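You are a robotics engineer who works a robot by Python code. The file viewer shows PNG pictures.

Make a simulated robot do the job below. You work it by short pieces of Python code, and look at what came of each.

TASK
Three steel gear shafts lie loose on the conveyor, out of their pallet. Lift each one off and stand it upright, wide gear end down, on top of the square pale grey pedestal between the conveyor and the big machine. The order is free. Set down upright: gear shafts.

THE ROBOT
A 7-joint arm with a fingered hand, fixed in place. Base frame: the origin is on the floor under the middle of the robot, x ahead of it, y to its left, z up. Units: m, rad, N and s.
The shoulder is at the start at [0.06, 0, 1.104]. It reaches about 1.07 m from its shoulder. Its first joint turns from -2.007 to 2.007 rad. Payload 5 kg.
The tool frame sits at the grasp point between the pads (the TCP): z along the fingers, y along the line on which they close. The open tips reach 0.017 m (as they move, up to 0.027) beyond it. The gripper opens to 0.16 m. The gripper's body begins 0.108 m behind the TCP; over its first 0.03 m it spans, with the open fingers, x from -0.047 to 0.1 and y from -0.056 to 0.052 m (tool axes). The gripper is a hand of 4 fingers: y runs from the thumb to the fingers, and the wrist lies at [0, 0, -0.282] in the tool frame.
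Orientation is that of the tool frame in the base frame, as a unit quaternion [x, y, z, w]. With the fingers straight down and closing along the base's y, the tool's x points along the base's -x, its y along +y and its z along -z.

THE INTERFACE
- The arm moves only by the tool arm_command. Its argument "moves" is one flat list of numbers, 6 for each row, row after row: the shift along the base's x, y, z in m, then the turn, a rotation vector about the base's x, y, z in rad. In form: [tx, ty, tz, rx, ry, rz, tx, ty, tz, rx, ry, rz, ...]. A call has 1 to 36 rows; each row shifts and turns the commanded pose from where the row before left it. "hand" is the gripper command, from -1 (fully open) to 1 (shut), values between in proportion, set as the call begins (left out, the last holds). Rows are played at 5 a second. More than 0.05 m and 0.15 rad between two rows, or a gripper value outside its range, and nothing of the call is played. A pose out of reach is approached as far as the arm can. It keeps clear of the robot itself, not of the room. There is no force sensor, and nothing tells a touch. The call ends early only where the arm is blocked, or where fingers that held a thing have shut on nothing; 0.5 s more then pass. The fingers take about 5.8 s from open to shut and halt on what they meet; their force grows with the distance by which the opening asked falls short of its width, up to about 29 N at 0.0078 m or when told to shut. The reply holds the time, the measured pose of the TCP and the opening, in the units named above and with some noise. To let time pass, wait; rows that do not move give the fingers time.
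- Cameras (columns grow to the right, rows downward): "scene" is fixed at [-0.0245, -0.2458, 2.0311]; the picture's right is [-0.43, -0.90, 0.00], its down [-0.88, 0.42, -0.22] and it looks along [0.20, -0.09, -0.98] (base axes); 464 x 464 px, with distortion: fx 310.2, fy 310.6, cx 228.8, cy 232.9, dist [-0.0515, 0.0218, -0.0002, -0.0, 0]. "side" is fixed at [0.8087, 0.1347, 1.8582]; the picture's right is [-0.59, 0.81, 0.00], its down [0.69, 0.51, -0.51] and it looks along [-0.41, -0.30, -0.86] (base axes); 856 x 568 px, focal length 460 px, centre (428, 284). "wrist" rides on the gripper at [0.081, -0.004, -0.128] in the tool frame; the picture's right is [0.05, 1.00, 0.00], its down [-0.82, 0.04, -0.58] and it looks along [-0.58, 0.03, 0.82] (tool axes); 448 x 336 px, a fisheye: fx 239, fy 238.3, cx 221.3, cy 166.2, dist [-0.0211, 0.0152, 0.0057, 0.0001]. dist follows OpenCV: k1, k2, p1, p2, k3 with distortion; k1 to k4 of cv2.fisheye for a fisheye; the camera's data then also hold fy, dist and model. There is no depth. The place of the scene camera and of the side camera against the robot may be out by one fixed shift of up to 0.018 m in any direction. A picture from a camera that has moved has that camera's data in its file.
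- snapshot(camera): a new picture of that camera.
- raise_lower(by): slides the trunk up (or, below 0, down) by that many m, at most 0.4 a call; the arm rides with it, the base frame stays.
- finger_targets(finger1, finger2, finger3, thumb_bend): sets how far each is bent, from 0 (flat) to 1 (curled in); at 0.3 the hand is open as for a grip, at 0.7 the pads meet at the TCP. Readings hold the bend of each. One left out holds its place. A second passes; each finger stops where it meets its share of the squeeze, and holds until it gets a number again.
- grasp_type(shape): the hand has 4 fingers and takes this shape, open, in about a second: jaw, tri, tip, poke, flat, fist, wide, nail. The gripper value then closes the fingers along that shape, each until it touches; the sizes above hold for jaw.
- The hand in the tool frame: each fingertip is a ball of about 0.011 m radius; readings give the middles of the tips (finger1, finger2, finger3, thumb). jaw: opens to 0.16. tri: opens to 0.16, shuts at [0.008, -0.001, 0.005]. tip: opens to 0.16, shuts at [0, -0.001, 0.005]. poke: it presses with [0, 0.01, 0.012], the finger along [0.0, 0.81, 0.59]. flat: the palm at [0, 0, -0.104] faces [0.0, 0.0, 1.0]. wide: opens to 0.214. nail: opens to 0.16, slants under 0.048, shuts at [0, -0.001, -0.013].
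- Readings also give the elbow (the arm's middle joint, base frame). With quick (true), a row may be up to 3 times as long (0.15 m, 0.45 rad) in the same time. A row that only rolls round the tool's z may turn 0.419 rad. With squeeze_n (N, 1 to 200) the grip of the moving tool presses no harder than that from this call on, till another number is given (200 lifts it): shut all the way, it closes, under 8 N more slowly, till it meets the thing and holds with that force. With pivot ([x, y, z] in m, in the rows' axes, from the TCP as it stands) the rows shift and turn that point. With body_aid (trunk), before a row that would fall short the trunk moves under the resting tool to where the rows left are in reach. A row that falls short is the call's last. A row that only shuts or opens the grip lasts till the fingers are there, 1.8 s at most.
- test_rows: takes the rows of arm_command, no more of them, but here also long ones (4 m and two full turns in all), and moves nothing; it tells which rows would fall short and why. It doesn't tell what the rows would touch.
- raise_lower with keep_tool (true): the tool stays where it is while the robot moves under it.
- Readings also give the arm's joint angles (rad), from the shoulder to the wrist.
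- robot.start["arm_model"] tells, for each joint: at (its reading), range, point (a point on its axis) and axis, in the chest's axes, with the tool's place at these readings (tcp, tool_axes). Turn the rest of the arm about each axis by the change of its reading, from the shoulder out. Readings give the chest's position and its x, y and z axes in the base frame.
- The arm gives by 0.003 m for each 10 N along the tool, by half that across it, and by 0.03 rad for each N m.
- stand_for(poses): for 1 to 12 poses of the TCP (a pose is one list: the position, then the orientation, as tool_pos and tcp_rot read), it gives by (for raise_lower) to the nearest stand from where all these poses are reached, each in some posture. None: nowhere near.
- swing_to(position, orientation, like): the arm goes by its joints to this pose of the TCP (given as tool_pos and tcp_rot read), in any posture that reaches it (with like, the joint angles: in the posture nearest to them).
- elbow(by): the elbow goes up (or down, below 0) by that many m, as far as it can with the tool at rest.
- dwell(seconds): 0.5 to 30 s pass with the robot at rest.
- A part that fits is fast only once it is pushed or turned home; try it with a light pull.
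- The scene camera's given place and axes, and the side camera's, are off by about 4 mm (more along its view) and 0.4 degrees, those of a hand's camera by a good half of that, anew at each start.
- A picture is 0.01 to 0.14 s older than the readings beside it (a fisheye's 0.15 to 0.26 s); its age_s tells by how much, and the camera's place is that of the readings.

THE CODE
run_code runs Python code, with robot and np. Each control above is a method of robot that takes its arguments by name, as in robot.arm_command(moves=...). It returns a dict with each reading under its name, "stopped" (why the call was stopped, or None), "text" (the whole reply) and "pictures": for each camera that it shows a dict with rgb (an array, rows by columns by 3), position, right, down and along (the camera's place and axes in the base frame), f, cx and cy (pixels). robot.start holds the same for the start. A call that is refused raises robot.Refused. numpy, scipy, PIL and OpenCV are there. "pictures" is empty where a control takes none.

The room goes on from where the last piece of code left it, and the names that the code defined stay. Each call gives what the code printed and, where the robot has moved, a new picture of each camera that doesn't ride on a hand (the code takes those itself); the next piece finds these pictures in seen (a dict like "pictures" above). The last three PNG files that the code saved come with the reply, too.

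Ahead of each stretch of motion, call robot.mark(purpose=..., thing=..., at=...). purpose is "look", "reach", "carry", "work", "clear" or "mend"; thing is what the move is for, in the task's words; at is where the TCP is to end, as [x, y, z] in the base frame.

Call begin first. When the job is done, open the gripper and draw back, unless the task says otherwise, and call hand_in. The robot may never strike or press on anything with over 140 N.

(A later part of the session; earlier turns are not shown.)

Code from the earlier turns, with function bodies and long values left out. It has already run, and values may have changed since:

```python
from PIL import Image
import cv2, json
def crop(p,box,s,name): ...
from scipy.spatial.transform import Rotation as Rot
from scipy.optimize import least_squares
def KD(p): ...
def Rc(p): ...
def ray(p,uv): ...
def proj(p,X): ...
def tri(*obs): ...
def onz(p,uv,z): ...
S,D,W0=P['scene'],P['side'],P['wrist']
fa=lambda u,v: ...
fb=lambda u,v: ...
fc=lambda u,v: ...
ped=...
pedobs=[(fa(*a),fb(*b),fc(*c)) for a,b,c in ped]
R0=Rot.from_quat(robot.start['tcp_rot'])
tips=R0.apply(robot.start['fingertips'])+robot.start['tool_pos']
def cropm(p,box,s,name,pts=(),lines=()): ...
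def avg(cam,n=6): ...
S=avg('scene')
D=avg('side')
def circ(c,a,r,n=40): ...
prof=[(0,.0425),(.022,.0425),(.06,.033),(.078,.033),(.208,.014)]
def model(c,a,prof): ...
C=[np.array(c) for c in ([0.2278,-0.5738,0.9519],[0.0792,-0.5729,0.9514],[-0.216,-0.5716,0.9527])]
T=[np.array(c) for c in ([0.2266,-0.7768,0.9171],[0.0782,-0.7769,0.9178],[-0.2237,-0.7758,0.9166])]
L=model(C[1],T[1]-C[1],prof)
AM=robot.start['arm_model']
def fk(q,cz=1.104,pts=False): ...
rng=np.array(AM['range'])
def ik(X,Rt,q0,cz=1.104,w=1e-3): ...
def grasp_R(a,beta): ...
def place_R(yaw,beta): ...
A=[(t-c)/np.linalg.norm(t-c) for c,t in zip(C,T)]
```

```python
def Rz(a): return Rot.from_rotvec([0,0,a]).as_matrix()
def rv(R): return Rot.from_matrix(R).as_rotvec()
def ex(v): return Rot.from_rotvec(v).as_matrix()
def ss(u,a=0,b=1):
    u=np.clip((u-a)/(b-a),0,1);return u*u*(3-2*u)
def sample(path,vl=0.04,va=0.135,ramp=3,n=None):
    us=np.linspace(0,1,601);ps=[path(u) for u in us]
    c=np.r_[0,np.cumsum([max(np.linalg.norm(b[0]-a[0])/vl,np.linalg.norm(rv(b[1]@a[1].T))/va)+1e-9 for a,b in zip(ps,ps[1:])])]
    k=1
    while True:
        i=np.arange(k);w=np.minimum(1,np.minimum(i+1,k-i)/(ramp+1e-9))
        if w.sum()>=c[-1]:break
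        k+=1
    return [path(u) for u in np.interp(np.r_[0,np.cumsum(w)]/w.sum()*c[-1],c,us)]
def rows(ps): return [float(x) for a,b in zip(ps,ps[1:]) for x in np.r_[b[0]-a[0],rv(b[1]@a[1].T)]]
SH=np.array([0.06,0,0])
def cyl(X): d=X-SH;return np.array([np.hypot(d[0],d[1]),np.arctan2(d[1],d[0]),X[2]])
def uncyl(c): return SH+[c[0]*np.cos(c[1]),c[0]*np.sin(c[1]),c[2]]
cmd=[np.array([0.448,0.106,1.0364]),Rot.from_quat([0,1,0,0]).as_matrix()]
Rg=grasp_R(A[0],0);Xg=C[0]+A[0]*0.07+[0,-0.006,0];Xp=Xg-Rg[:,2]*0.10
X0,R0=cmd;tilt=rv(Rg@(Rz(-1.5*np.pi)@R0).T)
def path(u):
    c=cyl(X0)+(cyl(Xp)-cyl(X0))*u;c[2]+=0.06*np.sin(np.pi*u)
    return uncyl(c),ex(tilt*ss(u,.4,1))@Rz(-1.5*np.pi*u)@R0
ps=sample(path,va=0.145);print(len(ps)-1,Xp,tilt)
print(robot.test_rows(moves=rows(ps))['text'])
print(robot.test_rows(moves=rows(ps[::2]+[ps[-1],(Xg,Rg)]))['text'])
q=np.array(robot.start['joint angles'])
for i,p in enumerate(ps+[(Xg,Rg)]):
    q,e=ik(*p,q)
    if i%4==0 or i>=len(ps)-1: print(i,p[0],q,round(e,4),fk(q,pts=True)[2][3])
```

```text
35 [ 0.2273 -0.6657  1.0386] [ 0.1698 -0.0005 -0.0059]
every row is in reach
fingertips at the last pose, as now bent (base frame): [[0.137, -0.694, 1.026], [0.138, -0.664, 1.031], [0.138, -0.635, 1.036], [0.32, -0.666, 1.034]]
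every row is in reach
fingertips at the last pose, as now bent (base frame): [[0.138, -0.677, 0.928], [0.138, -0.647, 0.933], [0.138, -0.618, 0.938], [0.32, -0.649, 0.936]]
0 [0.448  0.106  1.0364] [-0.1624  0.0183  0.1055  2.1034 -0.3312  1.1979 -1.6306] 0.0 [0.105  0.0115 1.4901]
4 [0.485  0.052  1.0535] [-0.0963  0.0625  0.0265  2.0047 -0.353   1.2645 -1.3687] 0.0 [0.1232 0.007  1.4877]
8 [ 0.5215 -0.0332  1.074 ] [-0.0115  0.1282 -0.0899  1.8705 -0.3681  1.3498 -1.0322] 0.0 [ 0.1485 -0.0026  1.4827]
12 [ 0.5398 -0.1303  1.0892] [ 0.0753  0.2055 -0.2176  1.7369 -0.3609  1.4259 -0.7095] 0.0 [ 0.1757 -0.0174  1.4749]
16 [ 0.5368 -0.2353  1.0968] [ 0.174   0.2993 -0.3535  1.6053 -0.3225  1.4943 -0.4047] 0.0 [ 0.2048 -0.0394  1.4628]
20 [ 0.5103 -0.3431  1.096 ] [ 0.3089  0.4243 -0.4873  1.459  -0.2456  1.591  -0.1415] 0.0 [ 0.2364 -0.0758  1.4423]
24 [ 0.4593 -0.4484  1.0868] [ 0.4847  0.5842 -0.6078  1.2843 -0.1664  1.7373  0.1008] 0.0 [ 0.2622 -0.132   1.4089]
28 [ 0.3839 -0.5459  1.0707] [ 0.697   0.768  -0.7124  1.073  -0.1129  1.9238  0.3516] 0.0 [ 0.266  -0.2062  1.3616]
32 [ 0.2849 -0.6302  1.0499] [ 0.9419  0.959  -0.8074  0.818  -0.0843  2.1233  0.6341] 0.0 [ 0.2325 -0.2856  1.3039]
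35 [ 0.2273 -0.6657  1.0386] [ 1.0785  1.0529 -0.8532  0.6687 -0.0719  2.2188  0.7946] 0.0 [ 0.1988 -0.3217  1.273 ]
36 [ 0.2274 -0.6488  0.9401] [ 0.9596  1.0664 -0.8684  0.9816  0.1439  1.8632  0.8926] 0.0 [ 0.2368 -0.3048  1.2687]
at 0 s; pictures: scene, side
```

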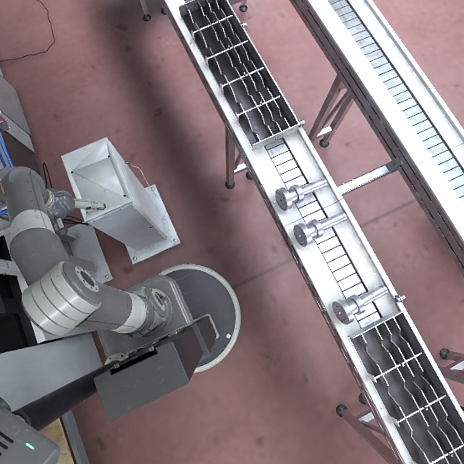

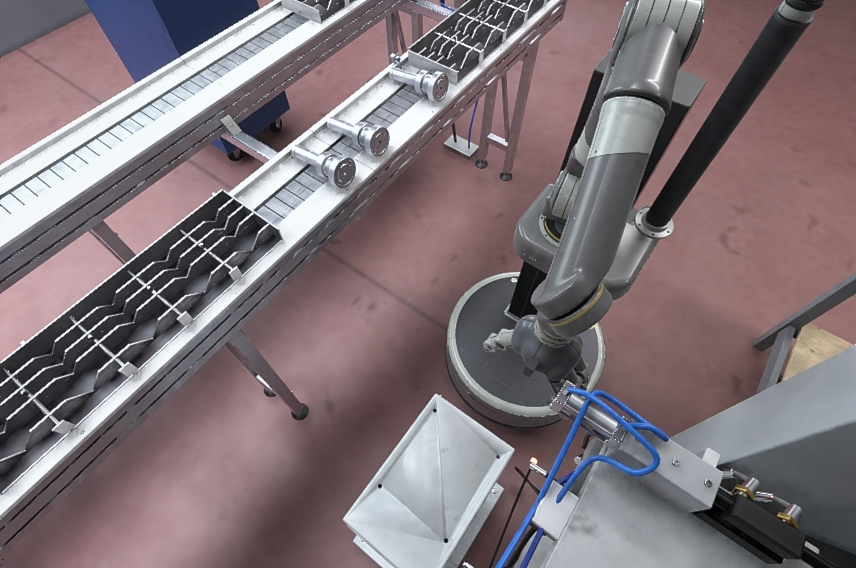

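```python
def bez(Ps,u):
    Ps=[np.array(p,float) for p in Ps]
    while len(Ps)>1: Ps=[a+(b-a)*u for a,b in zip(Ps,Ps[1:])]
    return Ps[0]
def yp(R):   # yaw of the hand's plane and pitch (down positive)
    y=R[:,1];yaw=np.arctan2(y[0],-y[1]);n=np.array([np.cos(yaw),np.sin(yaw),0])
    return yaw,np.arctan2(-R[2,2],R[:,2]@n)
def rinterp(Ra,Rb,uy,up):
    ya,pa=yp(Ra);yb,pb=yp(Rb)
    ea=rv(place_R(ya,pa).T@Ra);eb=rv(place_R(yb,pb).T@Rb)
    return place_R(ya+(yb-ya)*uy,pa+(pb-pa)*up)@ex(ea+(eb-ea)*up)
def carry_path(Xa,Ra,Xb,Rb,zt=1.12):
    ca,cb=cyl(Xa),cyl(Xb)
    def path(u):
        c=bez([ca,[ca[0],ca[1],zt],[(ca[0]+cb[0])/2,(ca[1]+cb[1])/2,zt],[cb[0],cb[1],cb[2]+.1],cb],u)
        return uncyl(c),rinterp(Ra,Rb,ss(u,.1,.9),ss(u,.05,.75))
    return path
Rp=place_R(np.radians(35),0);Xq=np.array([.79,.085,.90])
pc=carry_path(Xg+[0,0,.04],Rg,Xq,Rp)
ps2=sample(pc,vl=.04,va=.11);print(len(ps2))
test=ps[::5]+[(Xg,Rg)]+ps2[::2]+[ps2[-1]]
print(robot.test_rows(moves=rows(test))['text'])
q1=q.copy()
for i,p in enumerate(ps2):
    q1,e=ik(*p,q1)
    if i%3==0 or i==len(ps2)-1: print(i,p[0],q1,round(e,4),fk(q1,pts=True)[2][3],fk(q1,pts=True)[2][5])
```

```text
35
every row is in reach
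fingertips at the last pose, as now bent (base frame): [[0.848, 0.015, 0.93], [0.848, 0.015, 0.9], [0.848, 0.015, 0.87], [0.741, 0.163, 0.9]]
0 [ 0.2274 -0.6488  0.9801] [ 0.9726  1.0308 -0.8746  0.9308  0.0744  1.9603  0.8644] 0.0 [ 0.2292 -0.3021  1.2812] [ 0.2272 -0.6965  1.2577]
3 [ 0.2717 -0.6389  1.0392] [ 0.8854  0.952  -0.9076  0.9227  0.0417  1.9904  0.9155] 0.0 [ 0.2443 -0.2746  1.3087] [ 0.2718 -0.6686  1.3193]
6 [ 0.3661 -0.6069  1.0683] [ 0.534   0.7794 -0.9955  1.2331  0.1992  1.5325  1.0516] 0.0 [ 0.2904 -0.1747  1.3642] [ 0.3582 -0.5636  1.3465]
9 [ 0.4449 -0.5673  1.077 ] [ 0.2465  0.6353 -1.0297  1.5066  0.3402  1.0747  1.0923] 0.0 [ 0.2902 -0.0929  1.4034] [ 0.4027 -0.4657  1.3363]
12 [ 0.5165 -0.5191  1.0784] [ 0.0788  0.4822 -0.9535  1.7431  0.5196  0.615   1.0275] 0.0 [ 0.2565 -0.0479  1.4362] [ 0.4196 -0.3831  1.3052]
15 [ 0.5821 -0.4617  1.0749] [ 0.4213  0.2995 -0.3533  1.9341  0.9795  0.1354  0.5761] 0.0 [ 0.1909 -0.0737  1.4628] [ 0.4214 -0.3216  1.259 ]
18 [ 0.6417 -0.3943  1.0671] [-0.0283  0.4296 -0.8051  2.0624  2.1772  0.5943 -0.8201] 0.0 [ 0.2467 -0.0233  1.4444] [ 0.4215 -0.2817  1.202 ]
21 [ 0.6947 -0.3155  1.0548] [-0.0369  0.5529 -0.7508  2.1097  2.223   1.0685 -1.1745] 0.0 [ 0.2885 -0.0186  1.4181] [ 0.4319 -0.2575  1.138 ]
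24 [ 0.7402 -0.2218  1.0365] [-0.0028  0.7048 -0.6303  2.0676  2.1124  1.4983 -1.4171] 0.0 [ 0.335  -0.0226  1.3781] [ 0.461  -0.237   1.0711]
27 [ 0.7738 -0.1127  1.0095] [-0.0019  0.8487 -0.5126  1.9592  1.9528  1.7778 -1.5852] 0.0 [ 0.3731 -0.0189  1.334 ] [ 0.5074 -0.2044  1.012 ]
30 [ 0.7895 -0.0024  0.9717] [-0.0593  0.9463 -0.4326  1.8613  1.8577  1.8375 -1.6443] 0.0 [0.3952 0.0032 1.3012] [ 0.5499 -0.1505  0.9717]
33 [0.7902 0.082  0.9126] [-0.1354  1.0573 -0.3469  1.8215  1.9449  1.8341 -1.7386] 0.0 [0.4137 0.0346 1.2618] [ 0.5594 -0.0796  0.9127]
34 [0.79  0.085 0.9  ] [-0.1349  1.0852 -0.3381  1.8073  1.952   1.8431 -1.7549] 0.0 [0.418  0.0353 1.2517] [ 0.5592 -0.0766  0.9001]
at 0 s; pictures: scene, side
```

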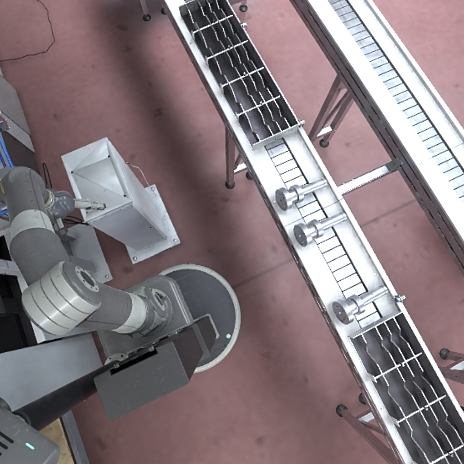

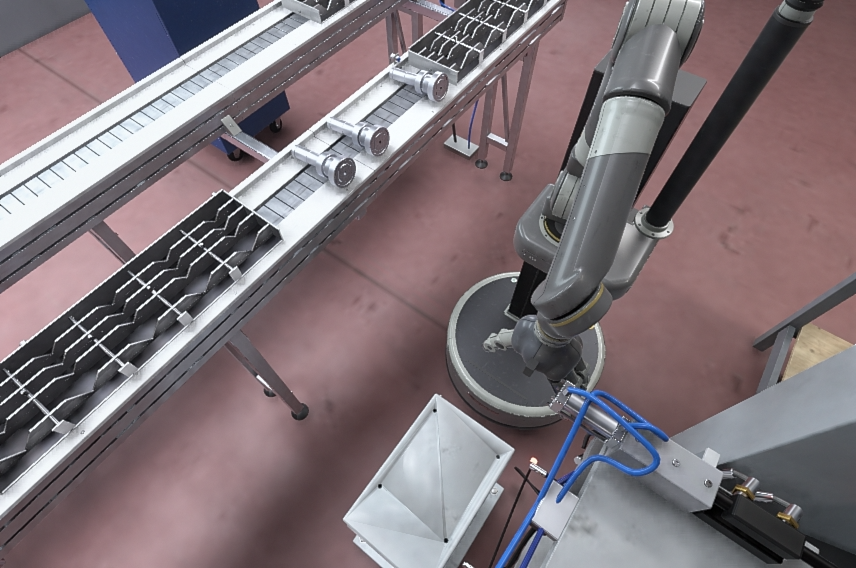

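```python
W0=avg('wrist')
last=None
def go(ps,show=True,**kw):
    global cmd,last
    m=rows([tuple(cmd)]+list(ps[1:]))
    for i in range(0,len(m),216):
        last=robot.arm_command(moves=m[i:i+216],**kw)
        if last['stopped']: print('STOPPED',last['stopped']);break
    cmd=[np.array(ps[-1][0]),np.array(ps[-1][1])]
    if show: print(last['text'])
    print('err',np.array(last['tool_pos'])-cmd[0],rv(Rot.from_quat(last['tcp_rot']).as_matrix()@cmd[1].T))
    return last
robot.mark(purpose='reach',thing='first gear shaft',at=[float(x) for x in Xg])
r=go(ps,hand=-0.25)
print(r['pictures'].keys())
W1=avg('wrist');S1=avg('scene');D1=avg('side');r1=r
def tipsof(r): return Rot.from_quat(r['tcp_rot']).apply(r['fingertips'])+r['tool_pos']
prof=[(0,.042),(.022,.042),(.06,.033),(.078,.033),(.205,.014)]
L=sum([model(c,a,prof) for c,a in zip(C,A)],[])
cropm(W1,(0,0,448,336),2.5,'a.png',tipsof(r),L)
cropm(S1,(240,140,380,260),7,'b.png',tipsof(r))
cropm(D1,(250,60,410,200),6,'c.png',tipsof(r))
```

```text
time: 7.5
tool_pos: [0.227, -0.6654, 1.0391]
tcp_rot: [-0.704, 0.705, 0.059, 0.061]
grip_width: 0.0983
shape: jaw
bend: [0.45, 0.45, 0.45, 0.46]
fingertips: [[0.0299, 0.0602, 0.0059], [0.0003, 0.0597, 0.0061], [-0.0303, 0.0603, 0.0057], [0.0003, -0.0622, 0.0038]]
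joint angles: [1.08, 1.045, -0.838, 0.677, -0.079, 2.21, 0.798]
elbow: [0.1987, -0.3217, 1.2728]
joints allow a turn about the tool's z of: [2.793, -4.189]
trunk travel left (down, up): [-0.713, 0.277]
chest position: [-0.0008, -0.0008, 1.104]
chest axes: [[1.0, 0.0001, -0.0001], [-0.0001, 1.0, 0.0002], [0.0001, -0.0002, 1.0]]
err [-0.0003  0.0003  0.0005] [ 0.0001 -0.0027  0.0043]
dict_keys([])
at 8 s; pictures: scene, side, a.png, b.png, c.png
```

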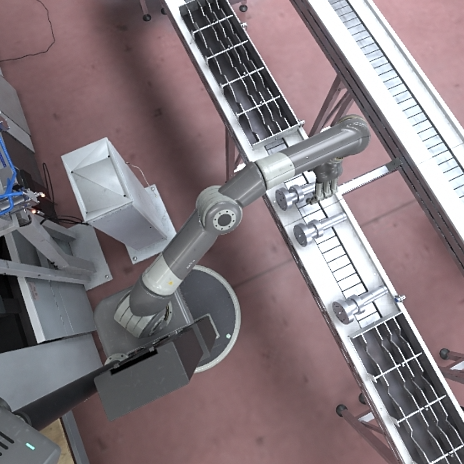

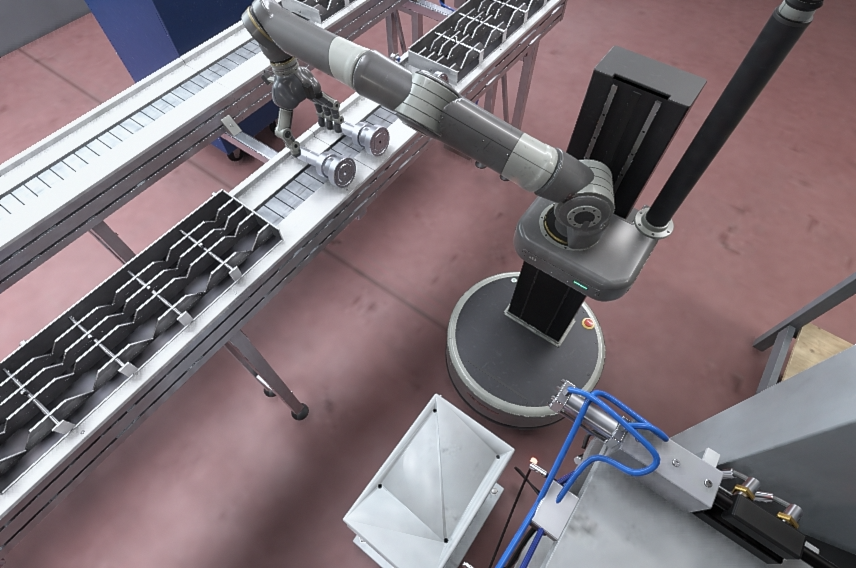

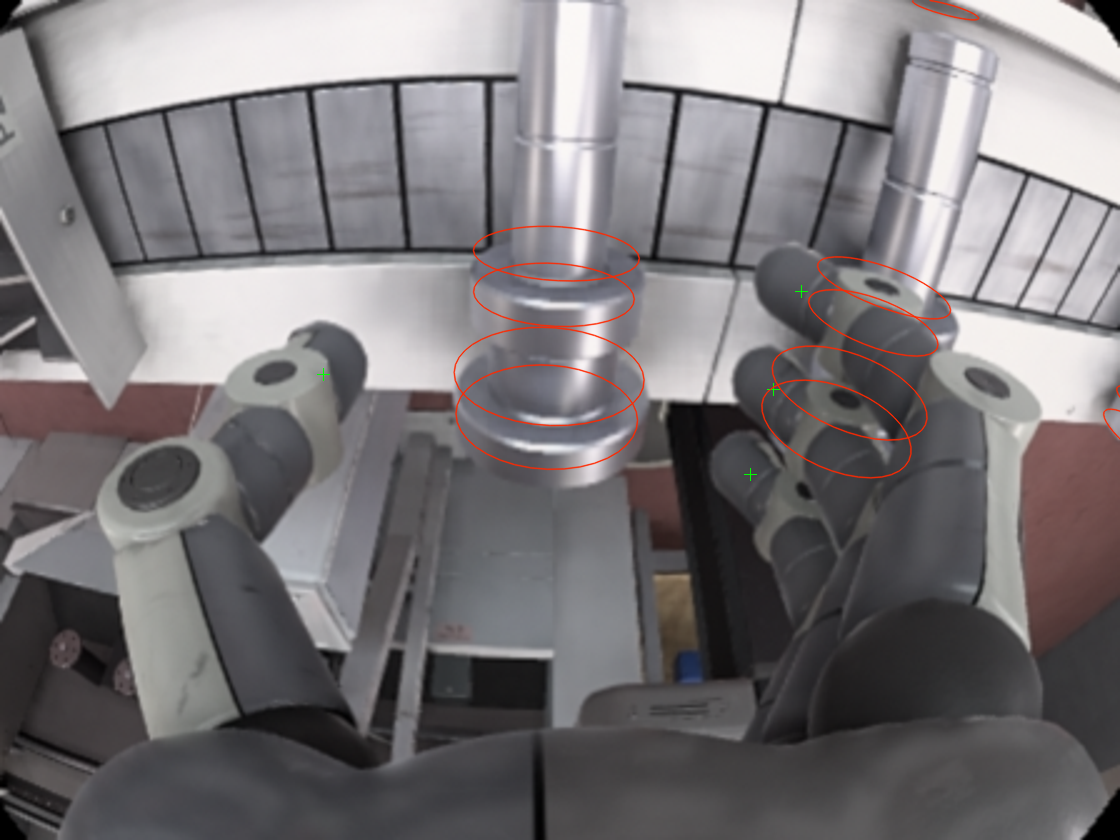

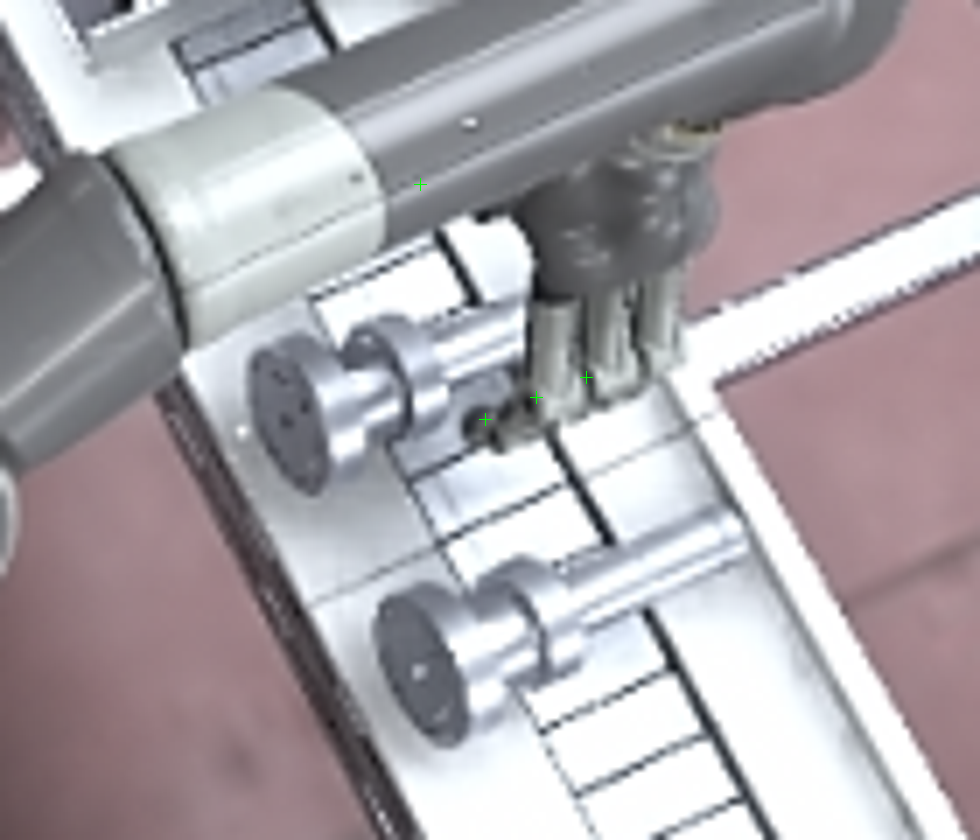

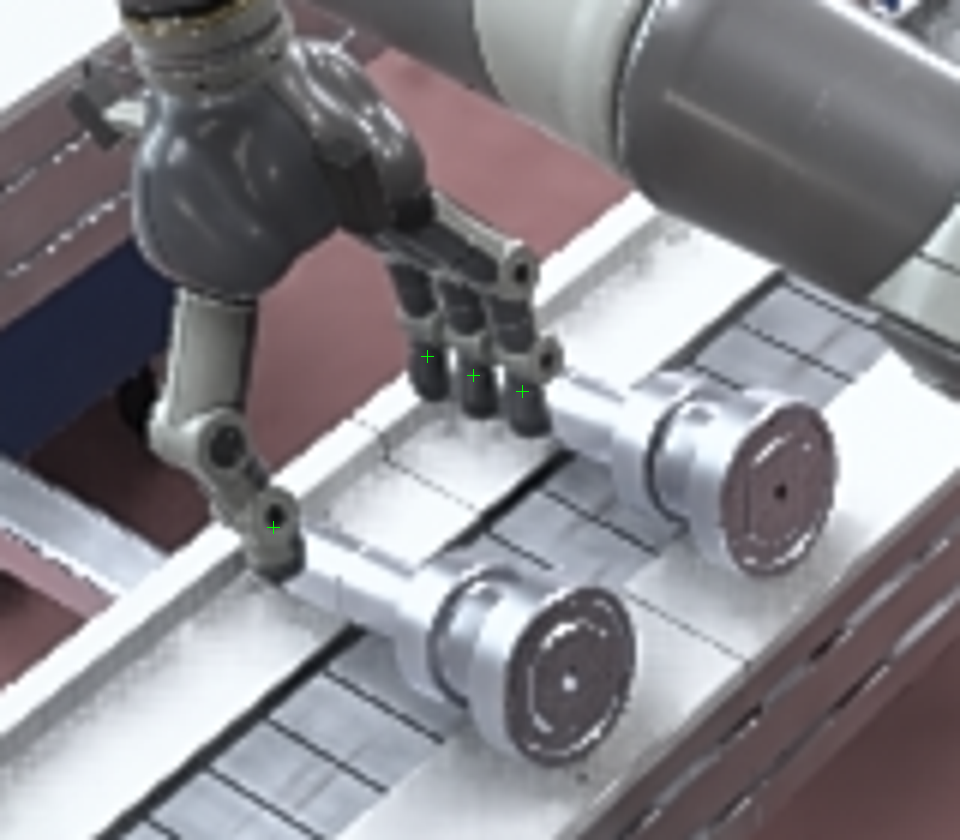

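```python
crop(W1,(160,0,420,210),5,'a.png')
crop(S,(255,135,355,235),11,'b.png')
crop(D,(255,115,385,235),9,'c.png')
```

```text
at 8 s; pictures: a.png, b.png, c.png
```

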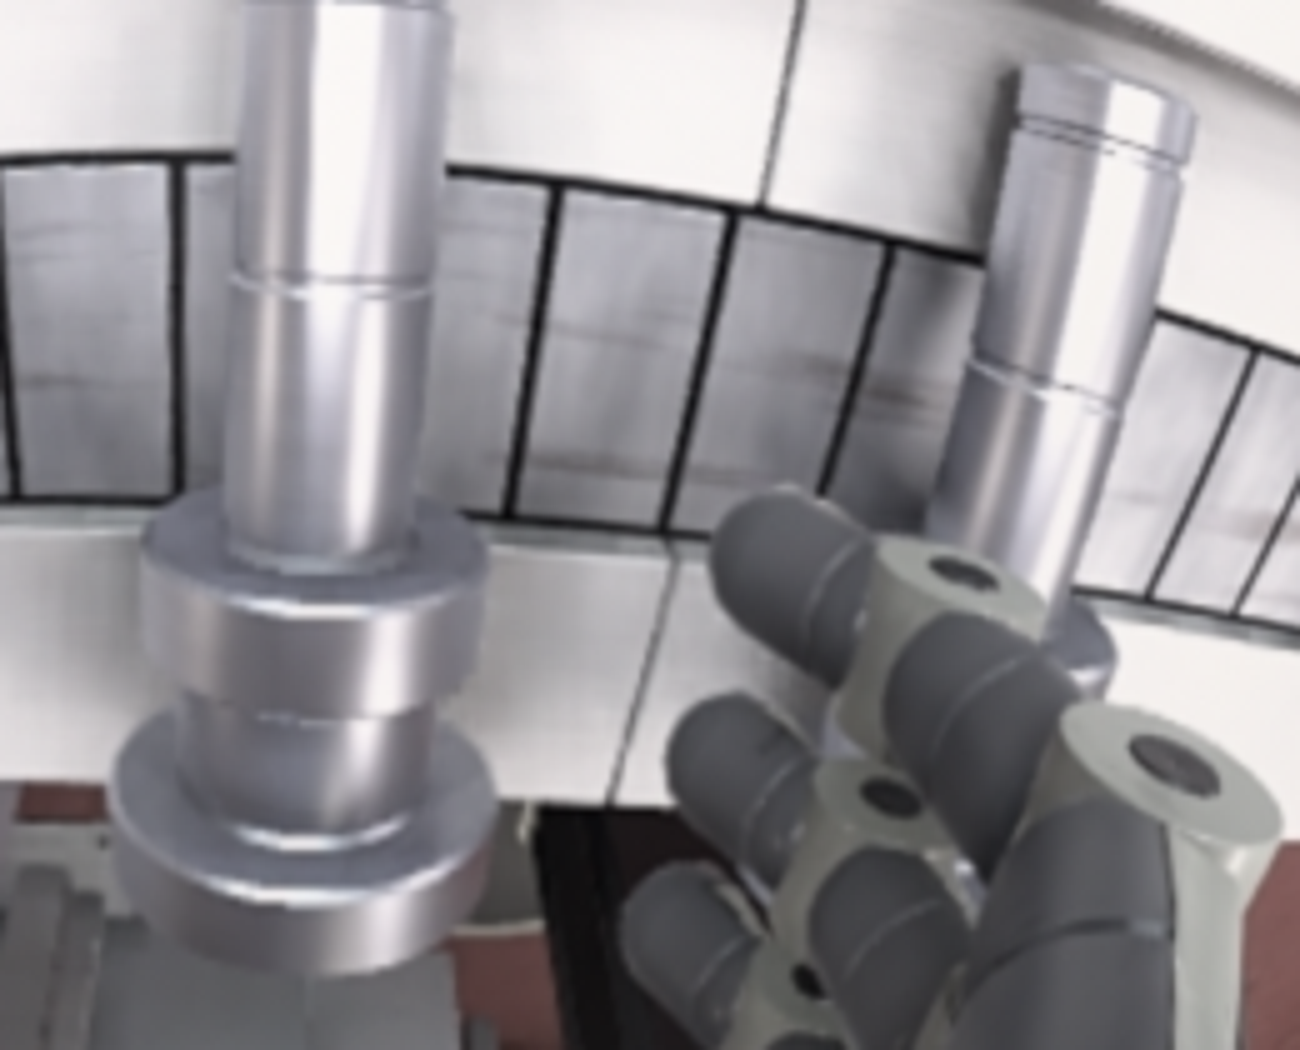

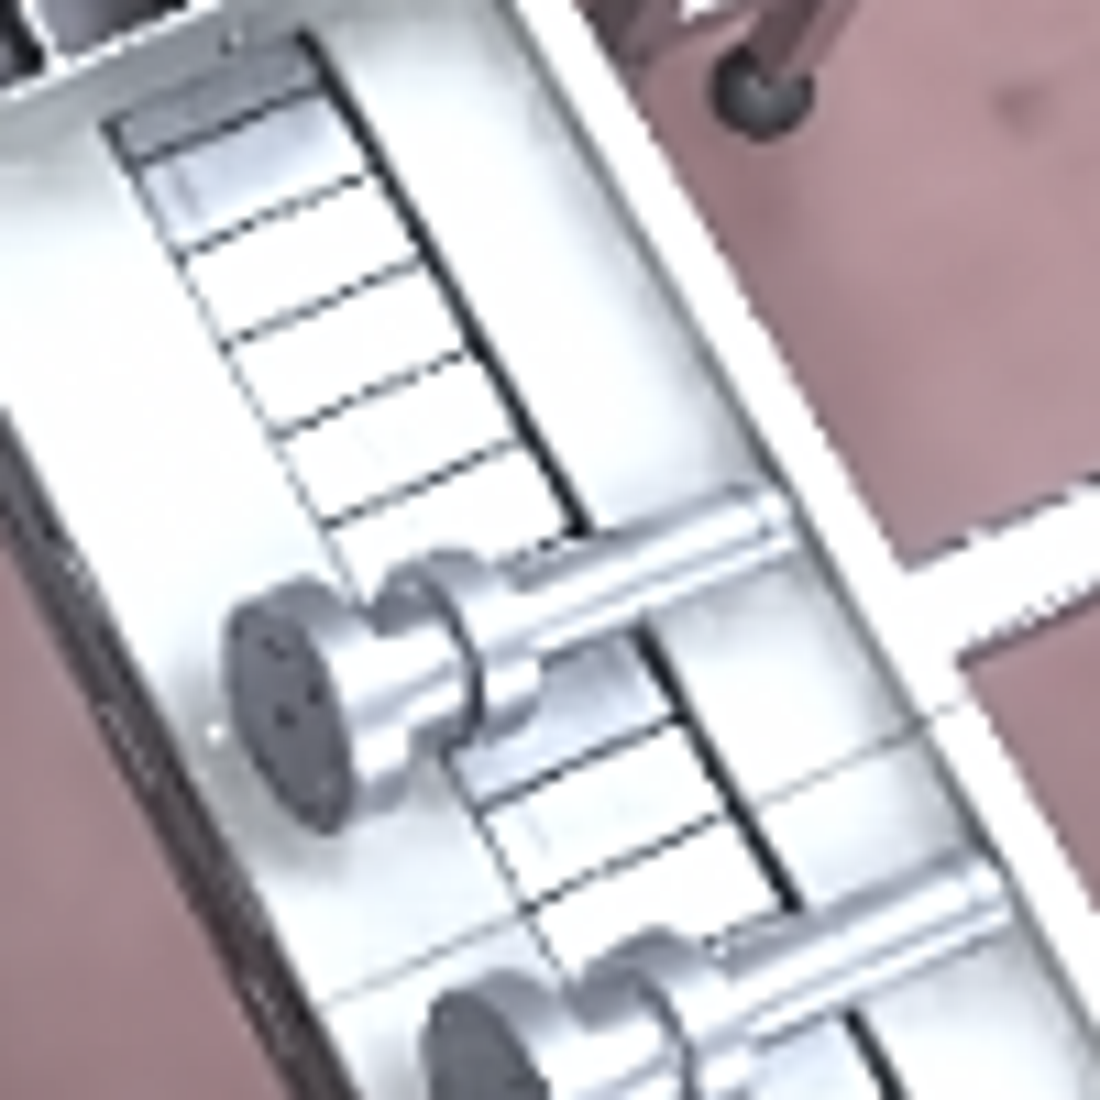

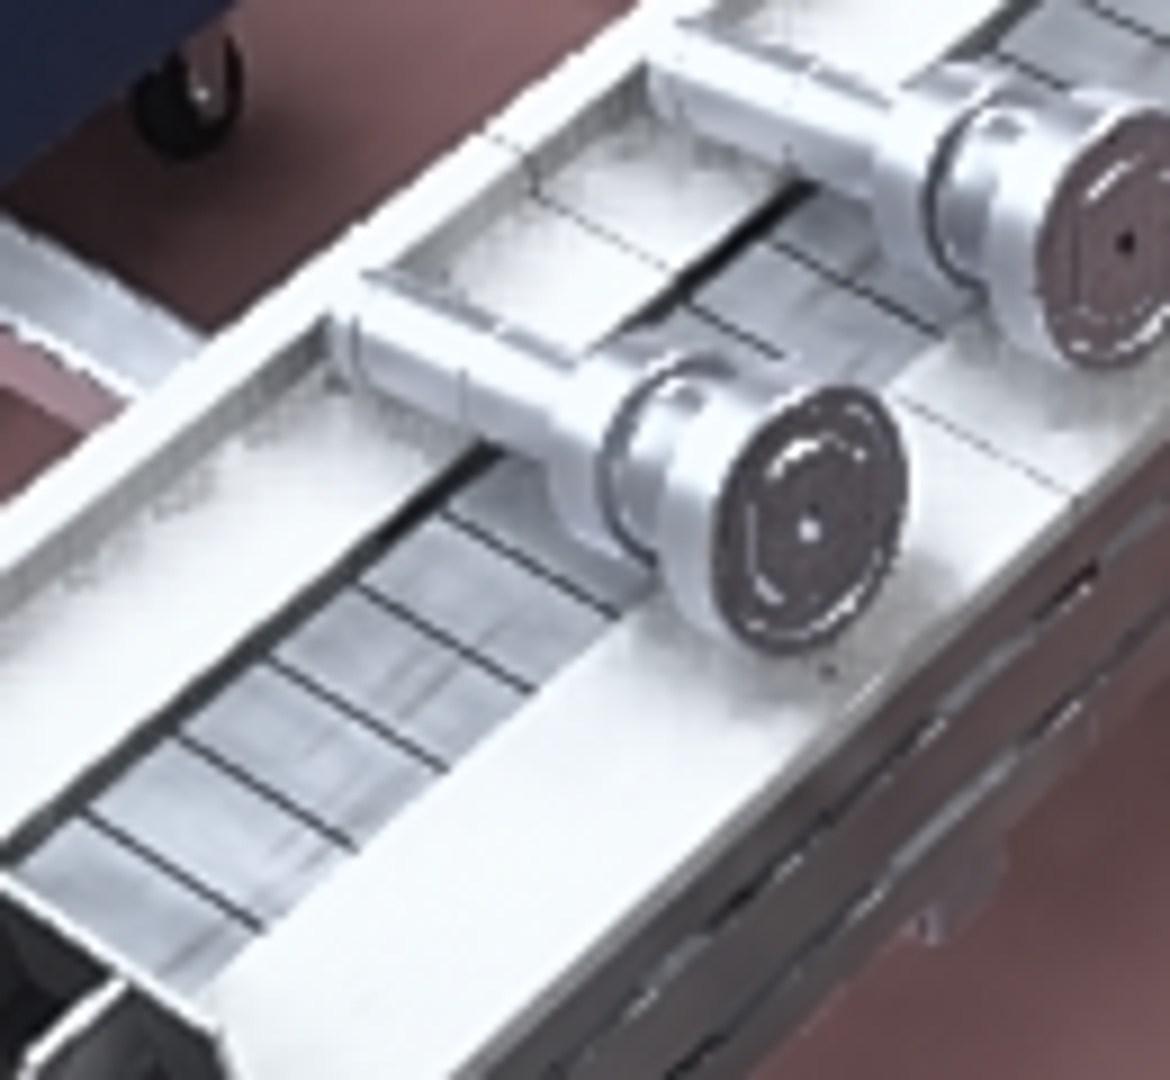

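```python
def Z(box,s): return lambda u,v:np.array([box[0]+u/s-.5,box[1]+v/s-.5])
zs=Z((255,135),11);zd=Z((255,115),9);zw=Z((160,0),5);zw2=Z((0,0),2.5)
PIC={'S':S,'D':D,'W0':W0,'W1':W1}
OBS={}
for n,a,b,c in [('g1',(317,90),(82,810),zw2(105,126)),('g2',(368,177),(177,734),zw2(164,113)),('g3',(418,263),(267,657),zw2(232,100)),('g4',(468,352),(355,585),zw2(310,91)),('g5',(518,441),(440,511),zw2(397,83)),
 ('g8',(676,718),(688,307),zw(557,187)),('g9',(729,815),(768,241),zw(732,213)),('s1',(520,912),(895,395),zw(676,560)),('s2',(320,1005),(1075,497),zw(610,803)),('s3',(748,812),(672,272),zw(763,205))]:
    OBS[n]=[('S',zs(*a),.4),('D',zd(*b),.4),('W1',c,.6)]
for i,(a,b,c) in enumerate(pedobs):
    s=.3 if i<4 else .8
    OBS['p%d'%i]=[('S',np.array(a),s),('D',np.array(b),s),('W0',np.array(c),s if i<4 else 1.5)]
za=Z((250,150),5);zb=Z((270,40),5)
for i,(a,b) in enumerate([((157,247),(375,667)),((250,429),(550,511)),((450,815),(855,239))]):
    OBS['c%d'%i]=[('S',za(*a),.4),('D',zb(*b),.4)]
zd1=Z((250,60),6);zs1=Z((240,140),7);t1=tipsof(r1)
KNOWN=[('D',zd1(431,382),t1[0],.8),('D',zd1(480,398),t1[1],.8),('D',zd1(531,415),t1[2],.8),('D',zd1(277,557),t1[3],.8),('S',zs1(481,428),t1[2],.8)]
def corr(p,kind,th):
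    p=dict(p);R=Rc(p)
    if kind=='S': p['position']=p['position']+th[0:3]+th[3:6];R=R@ex(th[6:9]).T
    elif kind=='D': p['position']=p['position']+th[0:3]+th[9:12];R=R@ex(th[12:15]).T
    else: p['position']=p['position']+R.T@th[15:18];R=ex(th[18:21]).T@R
    p['right'],p['down'],p['along']=R;return p
def bundle(sep=.004):
    sig=np.r_[[.01]*3,[sep]*3,[.005]*3,[sep]*3,[.005]*3,[.002]*3,[.003]*3]
    names=list(OBS);X0=[tri(*[(PIC[k],uv) for k,uv,s in OBS[n]])[0] for n in names]
    def f(v):
        th=v[:21];pp={k:corr(p,k[0],th) for k,p in PIC.items()};res=[th/sig]
        for n,X in zip(names,v[21:].reshape(-1,3)):
            for k,uv,s in OBS[n]: res.append((proj(pp[k],X)[0]-uv)/s)
        for k,uv,X,s in KNOWN: res.append((proj(pp[k],X)[0]-uv)/s)
        return np.concatenate(res)
    s=least_squares(f,np.r_[np.zeros(21),np.ravel(X0)],x_scale=.003)
    sd=np.sqrt(np.diag(np.linalg.inv(s.jac.T@s.jac)))
    print('chi2',2*s.cost,len(s.fun)-len(s.x));print(s.x[:21].reshape(-1,3))
    PT=dict(zip(names,s.x[21:].reshape(-1,3)))
    for n,e in zip(names,sd[21:].reshape(-1,3)): print(n,PT[n],e)
    return s.x[:21],PT
th,PT=bundle()
L=sum([model(PT['c%d'%i],A[i],prof) for i in range(2)],[])
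cropm(corr(W1,'W',th),(160,0,420,210),5,'a.png',t1,L)
```

```text
chi2 1054.549147168469 64
[[ 0.009  -0.0082  0.0195]
 [-0.0051 -0.0118 -0.0062]
 [ 0.0187  0.0059 -0.0093]
 [ 0.0065  0.0105  0.0093]
 [-0.0008 -0.0073 -0.0095]
 [ 0.0101  0.0083  0.0091]
 [ 0.0072 -0.0028  0.003 ]]
g1 [ 0.425  -0.7058  0.9233] [0.0011 0.0013 0.0019]
g2 [ 0.3878 -0.7055  0.9239] [0.0011 0.0013 0.0019]
g3 [ 0.3509 -0.7058  0.925 ] [0.0011 0.0013 0.0019]
g4 [ 0.3146 -0.7052  0.9256] [0.0011 0.0013 0.002 ]
g5 [ 0.2786 -0.7055  0.9262] [0.0011 0.0013 0.002 ]
g8 [ 0.1715 -0.7043  0.923 ] [0.0013 0.0013 0.0021]
g9 [ 0.1342 -0.7038  0.92  ] [0.0015 0.0014 0.0021]
s1 [ 0.1364 -0.6241  0.9202] [0.0014 0.0013 0.0019]
s2 [ 0.1373 -0.5486  0.9197] [0.0015 0.0013 0.0019]
s3 [ 0.1371 -0.7107  0.9273] [0.0015 0.0014 0.0021]
p0 [ 0.5754 -0.0308  0.7811] [0.0013 0.0013 0.003 ]
p1 [0.5764 0.1479 0.7757] [0.0015 0.0014 0.0033]
p2 [ 0.783  -0.0328  0.7796] [0.0015 0.0014 0.0031]
p3 [0.7843 0.1463 0.7771] [0.0018 0.0016 0.0031]
p4 [ 0.5392 -0.0529  0.7775] [0.0019 0.002  0.0048]
p5 [0.5404 0.1711 0.7793] [0.0021 0.002  0.0051]
p6 [ 0.8813 -0.0563  0.7757] [0.0023 0.0021 0.0052]
c0 [ 0.2262 -0.582   0.9519] [0.0015 0.0018 0.0026]
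c1 [ 0.0761 -0.5786  0.9533] [0.0019 0.0018 0.0027]
c2 [-0.2215 -0.5727  0.9564] [0.0028 0.0022 0.0034]
at 8 s; pictures: a.png
```

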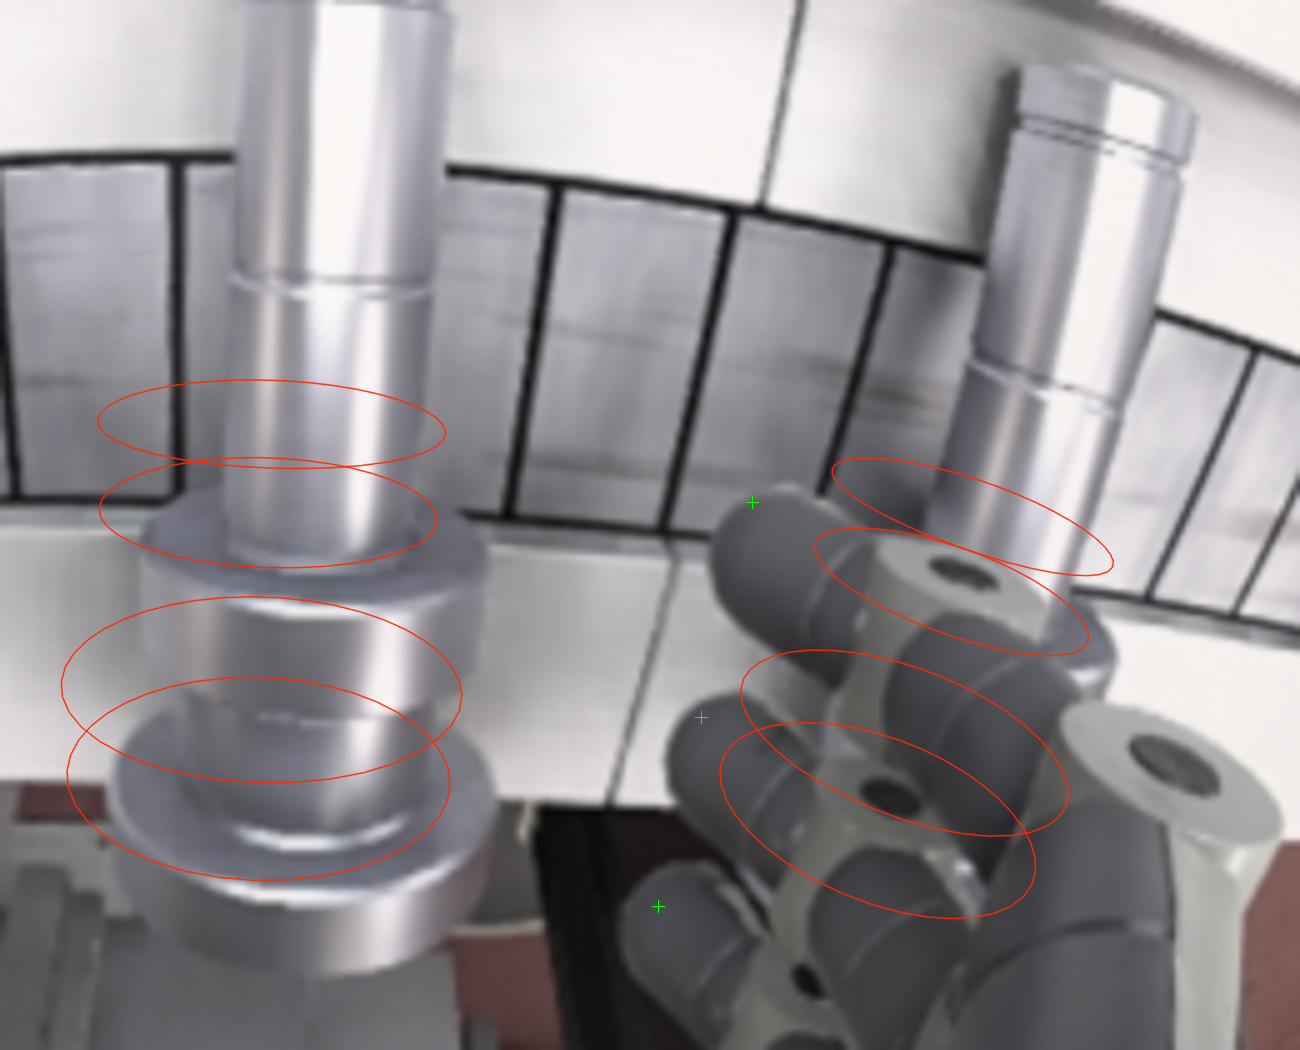

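```python
for n in OBS:
    if n[0] in 'gs':
        print(n,[ (k,onz(PIC[k],uv,0.90)[:2]) for k,uv,s in OBS[n]],tri(*[(PIC[k],uv) for k,uv,s in OBS[n][:2]]))
```

```text
g1 [('S', array([ 0.4483, -0.7105])), ('D', array([ 0.4109, -0.7101])), ('W1', array([ 0.4553, -0.7093]))] (array([ 0.4279, -0.6877,  0.9365]), [array([-1.2,  1.9]), array([-3.1, -1.3])])
g2 [('S', array([ 0.4095, -0.7112])), ('D', array([ 0.3728, -0.7091])), ('W1', array([ 0.4157, -0.7097]))] (array([ 0.3907, -0.6883,  0.9353]), [array([-1.3,  2. ]), array([-3.2, -1.3])])
g3 [('S', array([ 0.3718, -0.7117])), ('D', array([ 0.3345, -0.7095])), ('W1', array([ 0.3762, -0.7103]))] (array([ 0.354 , -0.6884,  0.9359]), [array([-1.3,  2. ]), array([-3.3, -1.4])])
g4 [('S', array([ 0.3335, -0.7117])), ('D', array([ 0.297, -0.709])), ('W1', array([ 0.3366, -0.7099]))] (array([ 0.3173, -0.6887,  0.935 ]), [array([-1.4,  2. ]), array([-3.2, -1.3])])
g5 [('S', array([ 0.2958, -0.7118])), ('D', array([ 0.2585, -0.7098])), ('W1', array([ 0.297 , -0.7106]))] (array([ 0.2807, -0.6885,  0.9359]), [array([-1.4,  2. ]), array([-3.1, -1.3])])
g8 [('S', array([ 0.1808, -0.7129])), ('D', array([ 0.1447, -0.7085])), ('W1', array([ 0.1799, -0.7105]))] (array([ 0.1698, -0.6895,  0.9342]), [array([-1.5,  2.1]), array([-3.2, -1.4])])
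g9 [('S', array([ 0.1419, -0.7126])), ('D', array([ 0.1062, -0.7082])), ('W1', array([ 0.141 , -0.7105]))] (array([ 0.1323, -0.6894,  0.9338]), [array([-1.6,  2.1]), array([-3.2, -1.3])])
s1 [('S', array([ 0.1422, -0.6299])), ('D', array([ 0.1349, -0.6277])), ('W1', array([ 0.1353, -0.62  ]))] (array([ 0.1399, -0.6253,  0.9065]), [array([-0.4,  0.5]), array([-0.8, -0.3])])
s2 [('S', array([ 0.1423, -0.5521])), ('D', array([ 0.1351, -0.5522])), ('W1', array([ 0.1348, -0.536 ]))] (array([ 0.1405, -0.5487,  0.9072]), [array([-0.2,  0.3]), array([-0.5, -0.2])])
s3 [('S', array([ 0.1401, -0.7191])), ('D', array([ 0.1358, -0.7238])), ('W1', array([ 0.1344, -0.7136]))] (array([ 0.1397, -0.7176,  0.9057]), [array([ 0.1, -0.2]), array([0.3, 0.1])])
at 8 s; pictures: none, as the robot has not moved
```

```python
for n in [n for n in OBS if n[0]=='g']: del OBS[n]
for n,a,b,c in [('g2',(368,177),(82,810),zw2(164,113)),('g3',(418,263),(177,734),zw2(232,100)),('g4',(468,352),(267,657),zw2(310,91)),('g5',(518,441),(355,585),zw2(397,83)),('g6',(570,533),(440,511),zw(178,164)),
 ('g9',(729,815),(688,307),zw(732,213)),('g10',(785,913),(768,241),zw(890,247))]:
    OBS[n]=[('S',zs(*a),.4),('D',zd(*b),.4),('W1',c,.6)]
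th,PT=bundle()
L=sum([model(PT['c%d'%i],A[i],prof) for i in range(2)],[])
cropm(corr(W1,'W',th),(160,0,420,210),5,'a.png',t1,L)
```

```text
chi2 27.117311203746244 64
[[-0.0018 -0.0033  0.006 ]
 [-0.0004  0.0022 -0.0001]
 [-0.0009 -0.0005  0.0028]
 [ 0.0001 -0.0027  0.0011]
 [-0.0003  0.     -0.0023]
 [ 0.001   0.0015 -0.0023]
 [-0.0005  0.0013  0.0002]]
s1 [ 0.1385 -0.6274  0.915 ] [0.0014 0.0013 0.0019]
s2 [ 0.1392 -0.5501  0.9176] [0.0015 0.0013 0.0019]
s3 [ 0.1393 -0.7175  0.9184] [0.0015 0.0014 0.0021]
p0 [ 0.5606 -0.0341  0.8007] [0.0013 0.0012 0.0029]
p1 [0.5602 0.1385 0.7963] [0.0015 0.0014 0.0032]
p2 [ 0.761  -0.0344  0.8017] [0.0015 0.0013 0.003 ]
p3 [0.7608 0.1381 0.7997] [0.0018 0.0015 0.003 ]
p4 [ 0.5258 -0.0558  0.7972] [0.0019 0.0019 0.0046]
p5 [0.525  0.1606 0.7989] [0.002  0.002  0.0049]
p6 [ 0.8555 -0.0557  0.8013] [0.0022 0.002  0.005 ]
c0 [ 0.2265 -0.5743  0.9628] [0.0015 0.0017 0.0026]
c1 [ 0.0785 -0.5739  0.9623] [0.0018 0.0018 0.0026]
c2 [-0.2158 -0.573   0.9632] [0.0027 0.0022 0.0033]
g2 [ 0.4084 -0.7119  0.9107] [0.0011 0.0013 0.002 ]
g3 [ 0.3705 -0.7122  0.9098] [0.0011 0.0013 0.002 ]
g4 [ 0.3322 -0.712   0.9101] [0.0011 0.0013 0.002 ]
g5 [ 0.2942 -0.7124  0.909 ] [0.0011 0.0013 0.002 ]
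g6 [ 0.2562 -0.7123  0.91  ] [0.0011 0.0013 0.0021]
g9 [ 0.1418 -0.7125  0.9087] [0.0015 0.0014 0.0021]
g10 [ 0.1034 -0.7122  0.9085] [0.0016 0.0014 0.0021]
at 8 s; pictures: a.png
```

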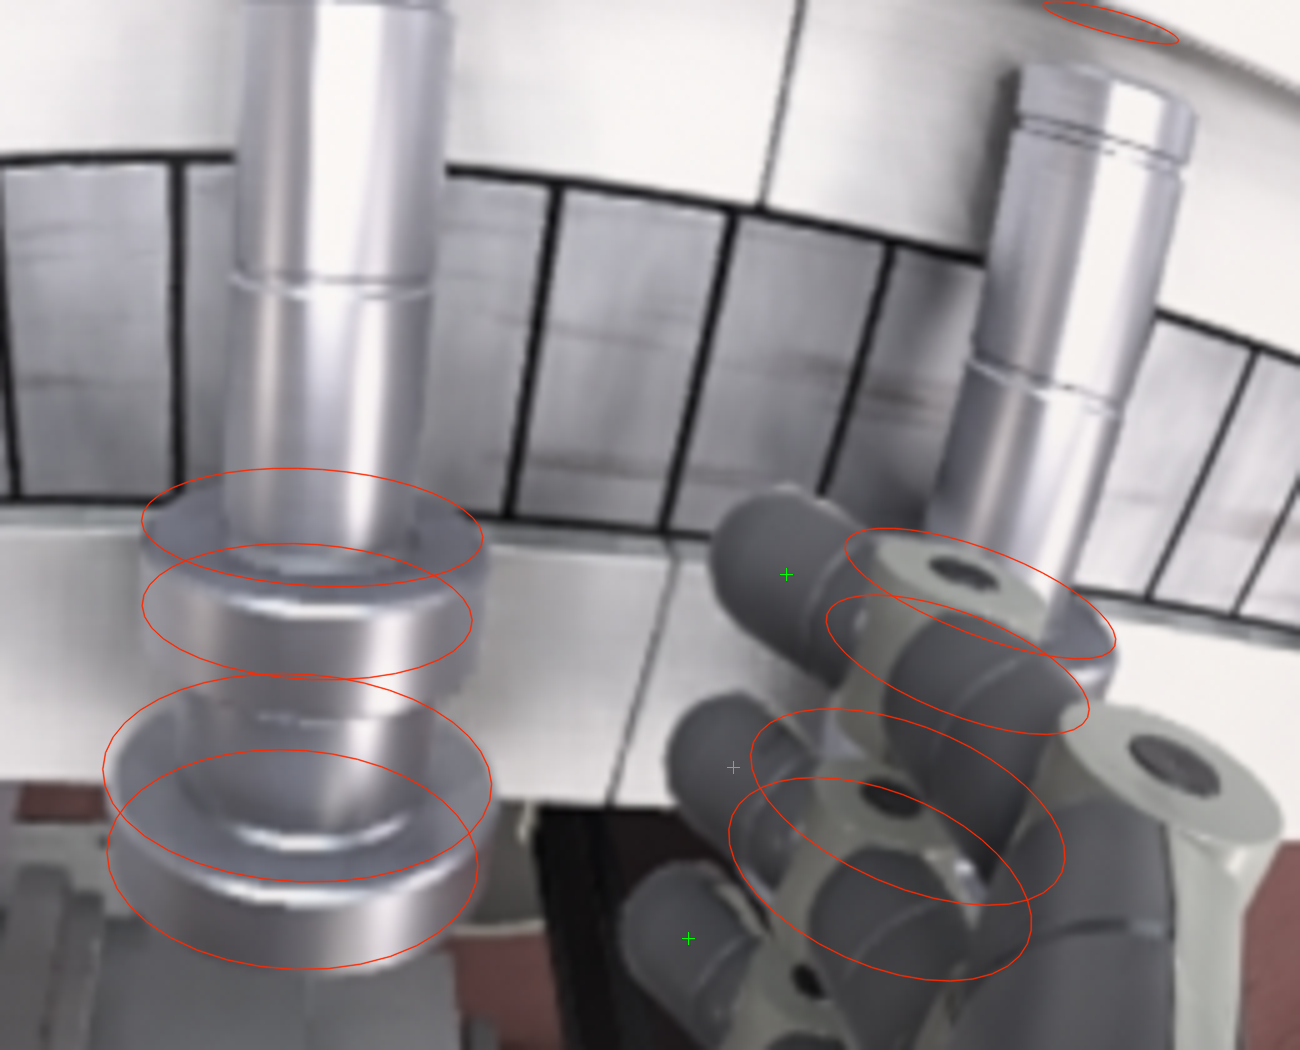

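```python
def axis(yaw,tilt): return np.array([np.sin(yaw)*np.cos(tilt),-np.cos(yaw)*np.cos(tilt),-np.sin(tilt)])
def ringres(p,c,a,s,r,uvs):
    U=proj(p,circ(c+a*s,a,r,181));out=[]
    for uv in uvs:
        d=U[1:]-U[:-1];t=np.clip(((uv-U[:-1])*d).sum(1)/(d*d).sum(1),0,1);e=uv-U[:-1]-t[:,None]*d
        i=np.argmin((e*e).sum(1));out.append((d[i,0]*e[i,1]-d[i,1]*e[i,0])/np.linalg.norm(d[i]))
    return np.array(out)
def silres(p,c,a,r,uvs):
    out=[]
    for uv in uvs:
        o,d=ray(p,uv);n=np.cross(d,a);out.append((abs((c-o)@n)/np.linalg.norm(n)-r)*1000)
    return np.array(out)
Wc=corr(W1,'W',th);Sc=corr(S,'S',th);Dc=corr(D,'D',th)
zz=lambda z,l:[z(*x) for x in l]
RG=[zz(zw,[(160,932),(230,965),(310,976),(390,966),(450,935),(485,885)]),zz(zw,[(110,790),(135,850),(200,888),(290,905),(380,897),(460,862),(497,800),(470,745),(140,735)]),
zz(zw,[(190,693),(270,715),(320,720),(400,714),(455,688)]),zz(zw,[(140,545),(180,585),(250,604),(330,610),(410,602),(470,582),(489,555),(460,517),(175,503)]),zz(zw,[(231,274),(270,286),(330,292),(390,292),(436,285)])]
def f(v):
    c=v[:3];a=axis(*v[3:5]);s1,s2,s3,s4,R1,R2,R3,Rn=v[5:13];c2=np.r_[v[13:15],c[2]];a2=axis(v[15],v[4])
    res=[ringres(Wc,c,a,s,r,u) for s,r,u in zip((0,s1,s2,s3,s4),(R1,R1,R2,R2,R3),RG)]
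    res+=[silres(Wc,c,a,R3,zz(zw,[(244,20),(238,150),(226,400),(226,520),(452,20),(445,170),(425,400),(416,520)])),silres(Wc,c,a,Rn,zz(zw,[(182,730),(434,740)])),(c-PT['c0'])/.002,(c2-PT['c1'])/.002]
    res+=[silres(Wc,c2,a2,R3,zz(zw,[(1008,150),(985,280),(940,480),(1180,190),(1153,310),(1085,550)])),ringres(Wc,c2,a2,s4,R3,zz(zw,[(972,360),(1040,387),(1118,414)]))]
    return np.concatenate(res)
s=least_squares(f,np.r_[PT['c0'],0,.15,.019,.053,.075,.133,.042,.033,.018,.026,PT['c1'][:2],0],x_scale=.003,diff_step=1e-5)
print(s.x,2*s.cost,len(s.fun));print(np.sqrt(np.diag(np.linalg.inv(s.jac.T@s.jac))))
v=s.x;s1,s2,s3,s4,R1,R2,R3,Rn=v[5:13]
prof=[(0,R1),(s1,R1),(s2,R2),(s3,R2),(s4,R3),(.194,R3)]
C=[v[:3],np.r_[v[13:15],v[2]],PT['c2']];A=[axis(*v[3:5]),axis(v[15],v[4]),axis(-.035,v[4])]
L=sum([model(c,a,prof) for c,a in zip(C,A)],[])
cropm(Wc,(160,0,420,210),4,'a.png',t1,L);cropm(Dc,(270,40,480,210),5,'b.png',(),L);cropm(Sc,(250,150,420,350),5,'c.png',(),L)
```

```text
[ 0.2248 -0.5737  0.9632  0.0007  0.1591  0.0181  0.0537  0.0753  0.1272  0.0423  0.0338  0.018   0.0266  0.0776 -0.5741 -0.0078] 9.050437107522773 59
[0.0004 0.0011 0.0011 0.0041 0.0175 0.0009 0.0011 0.001  0.001  0.0006 0.0007 0.0003 0.0007 0.0015 0.0012 0.0165]
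at 8 s; pictures: a.png, b.png, c.png
```

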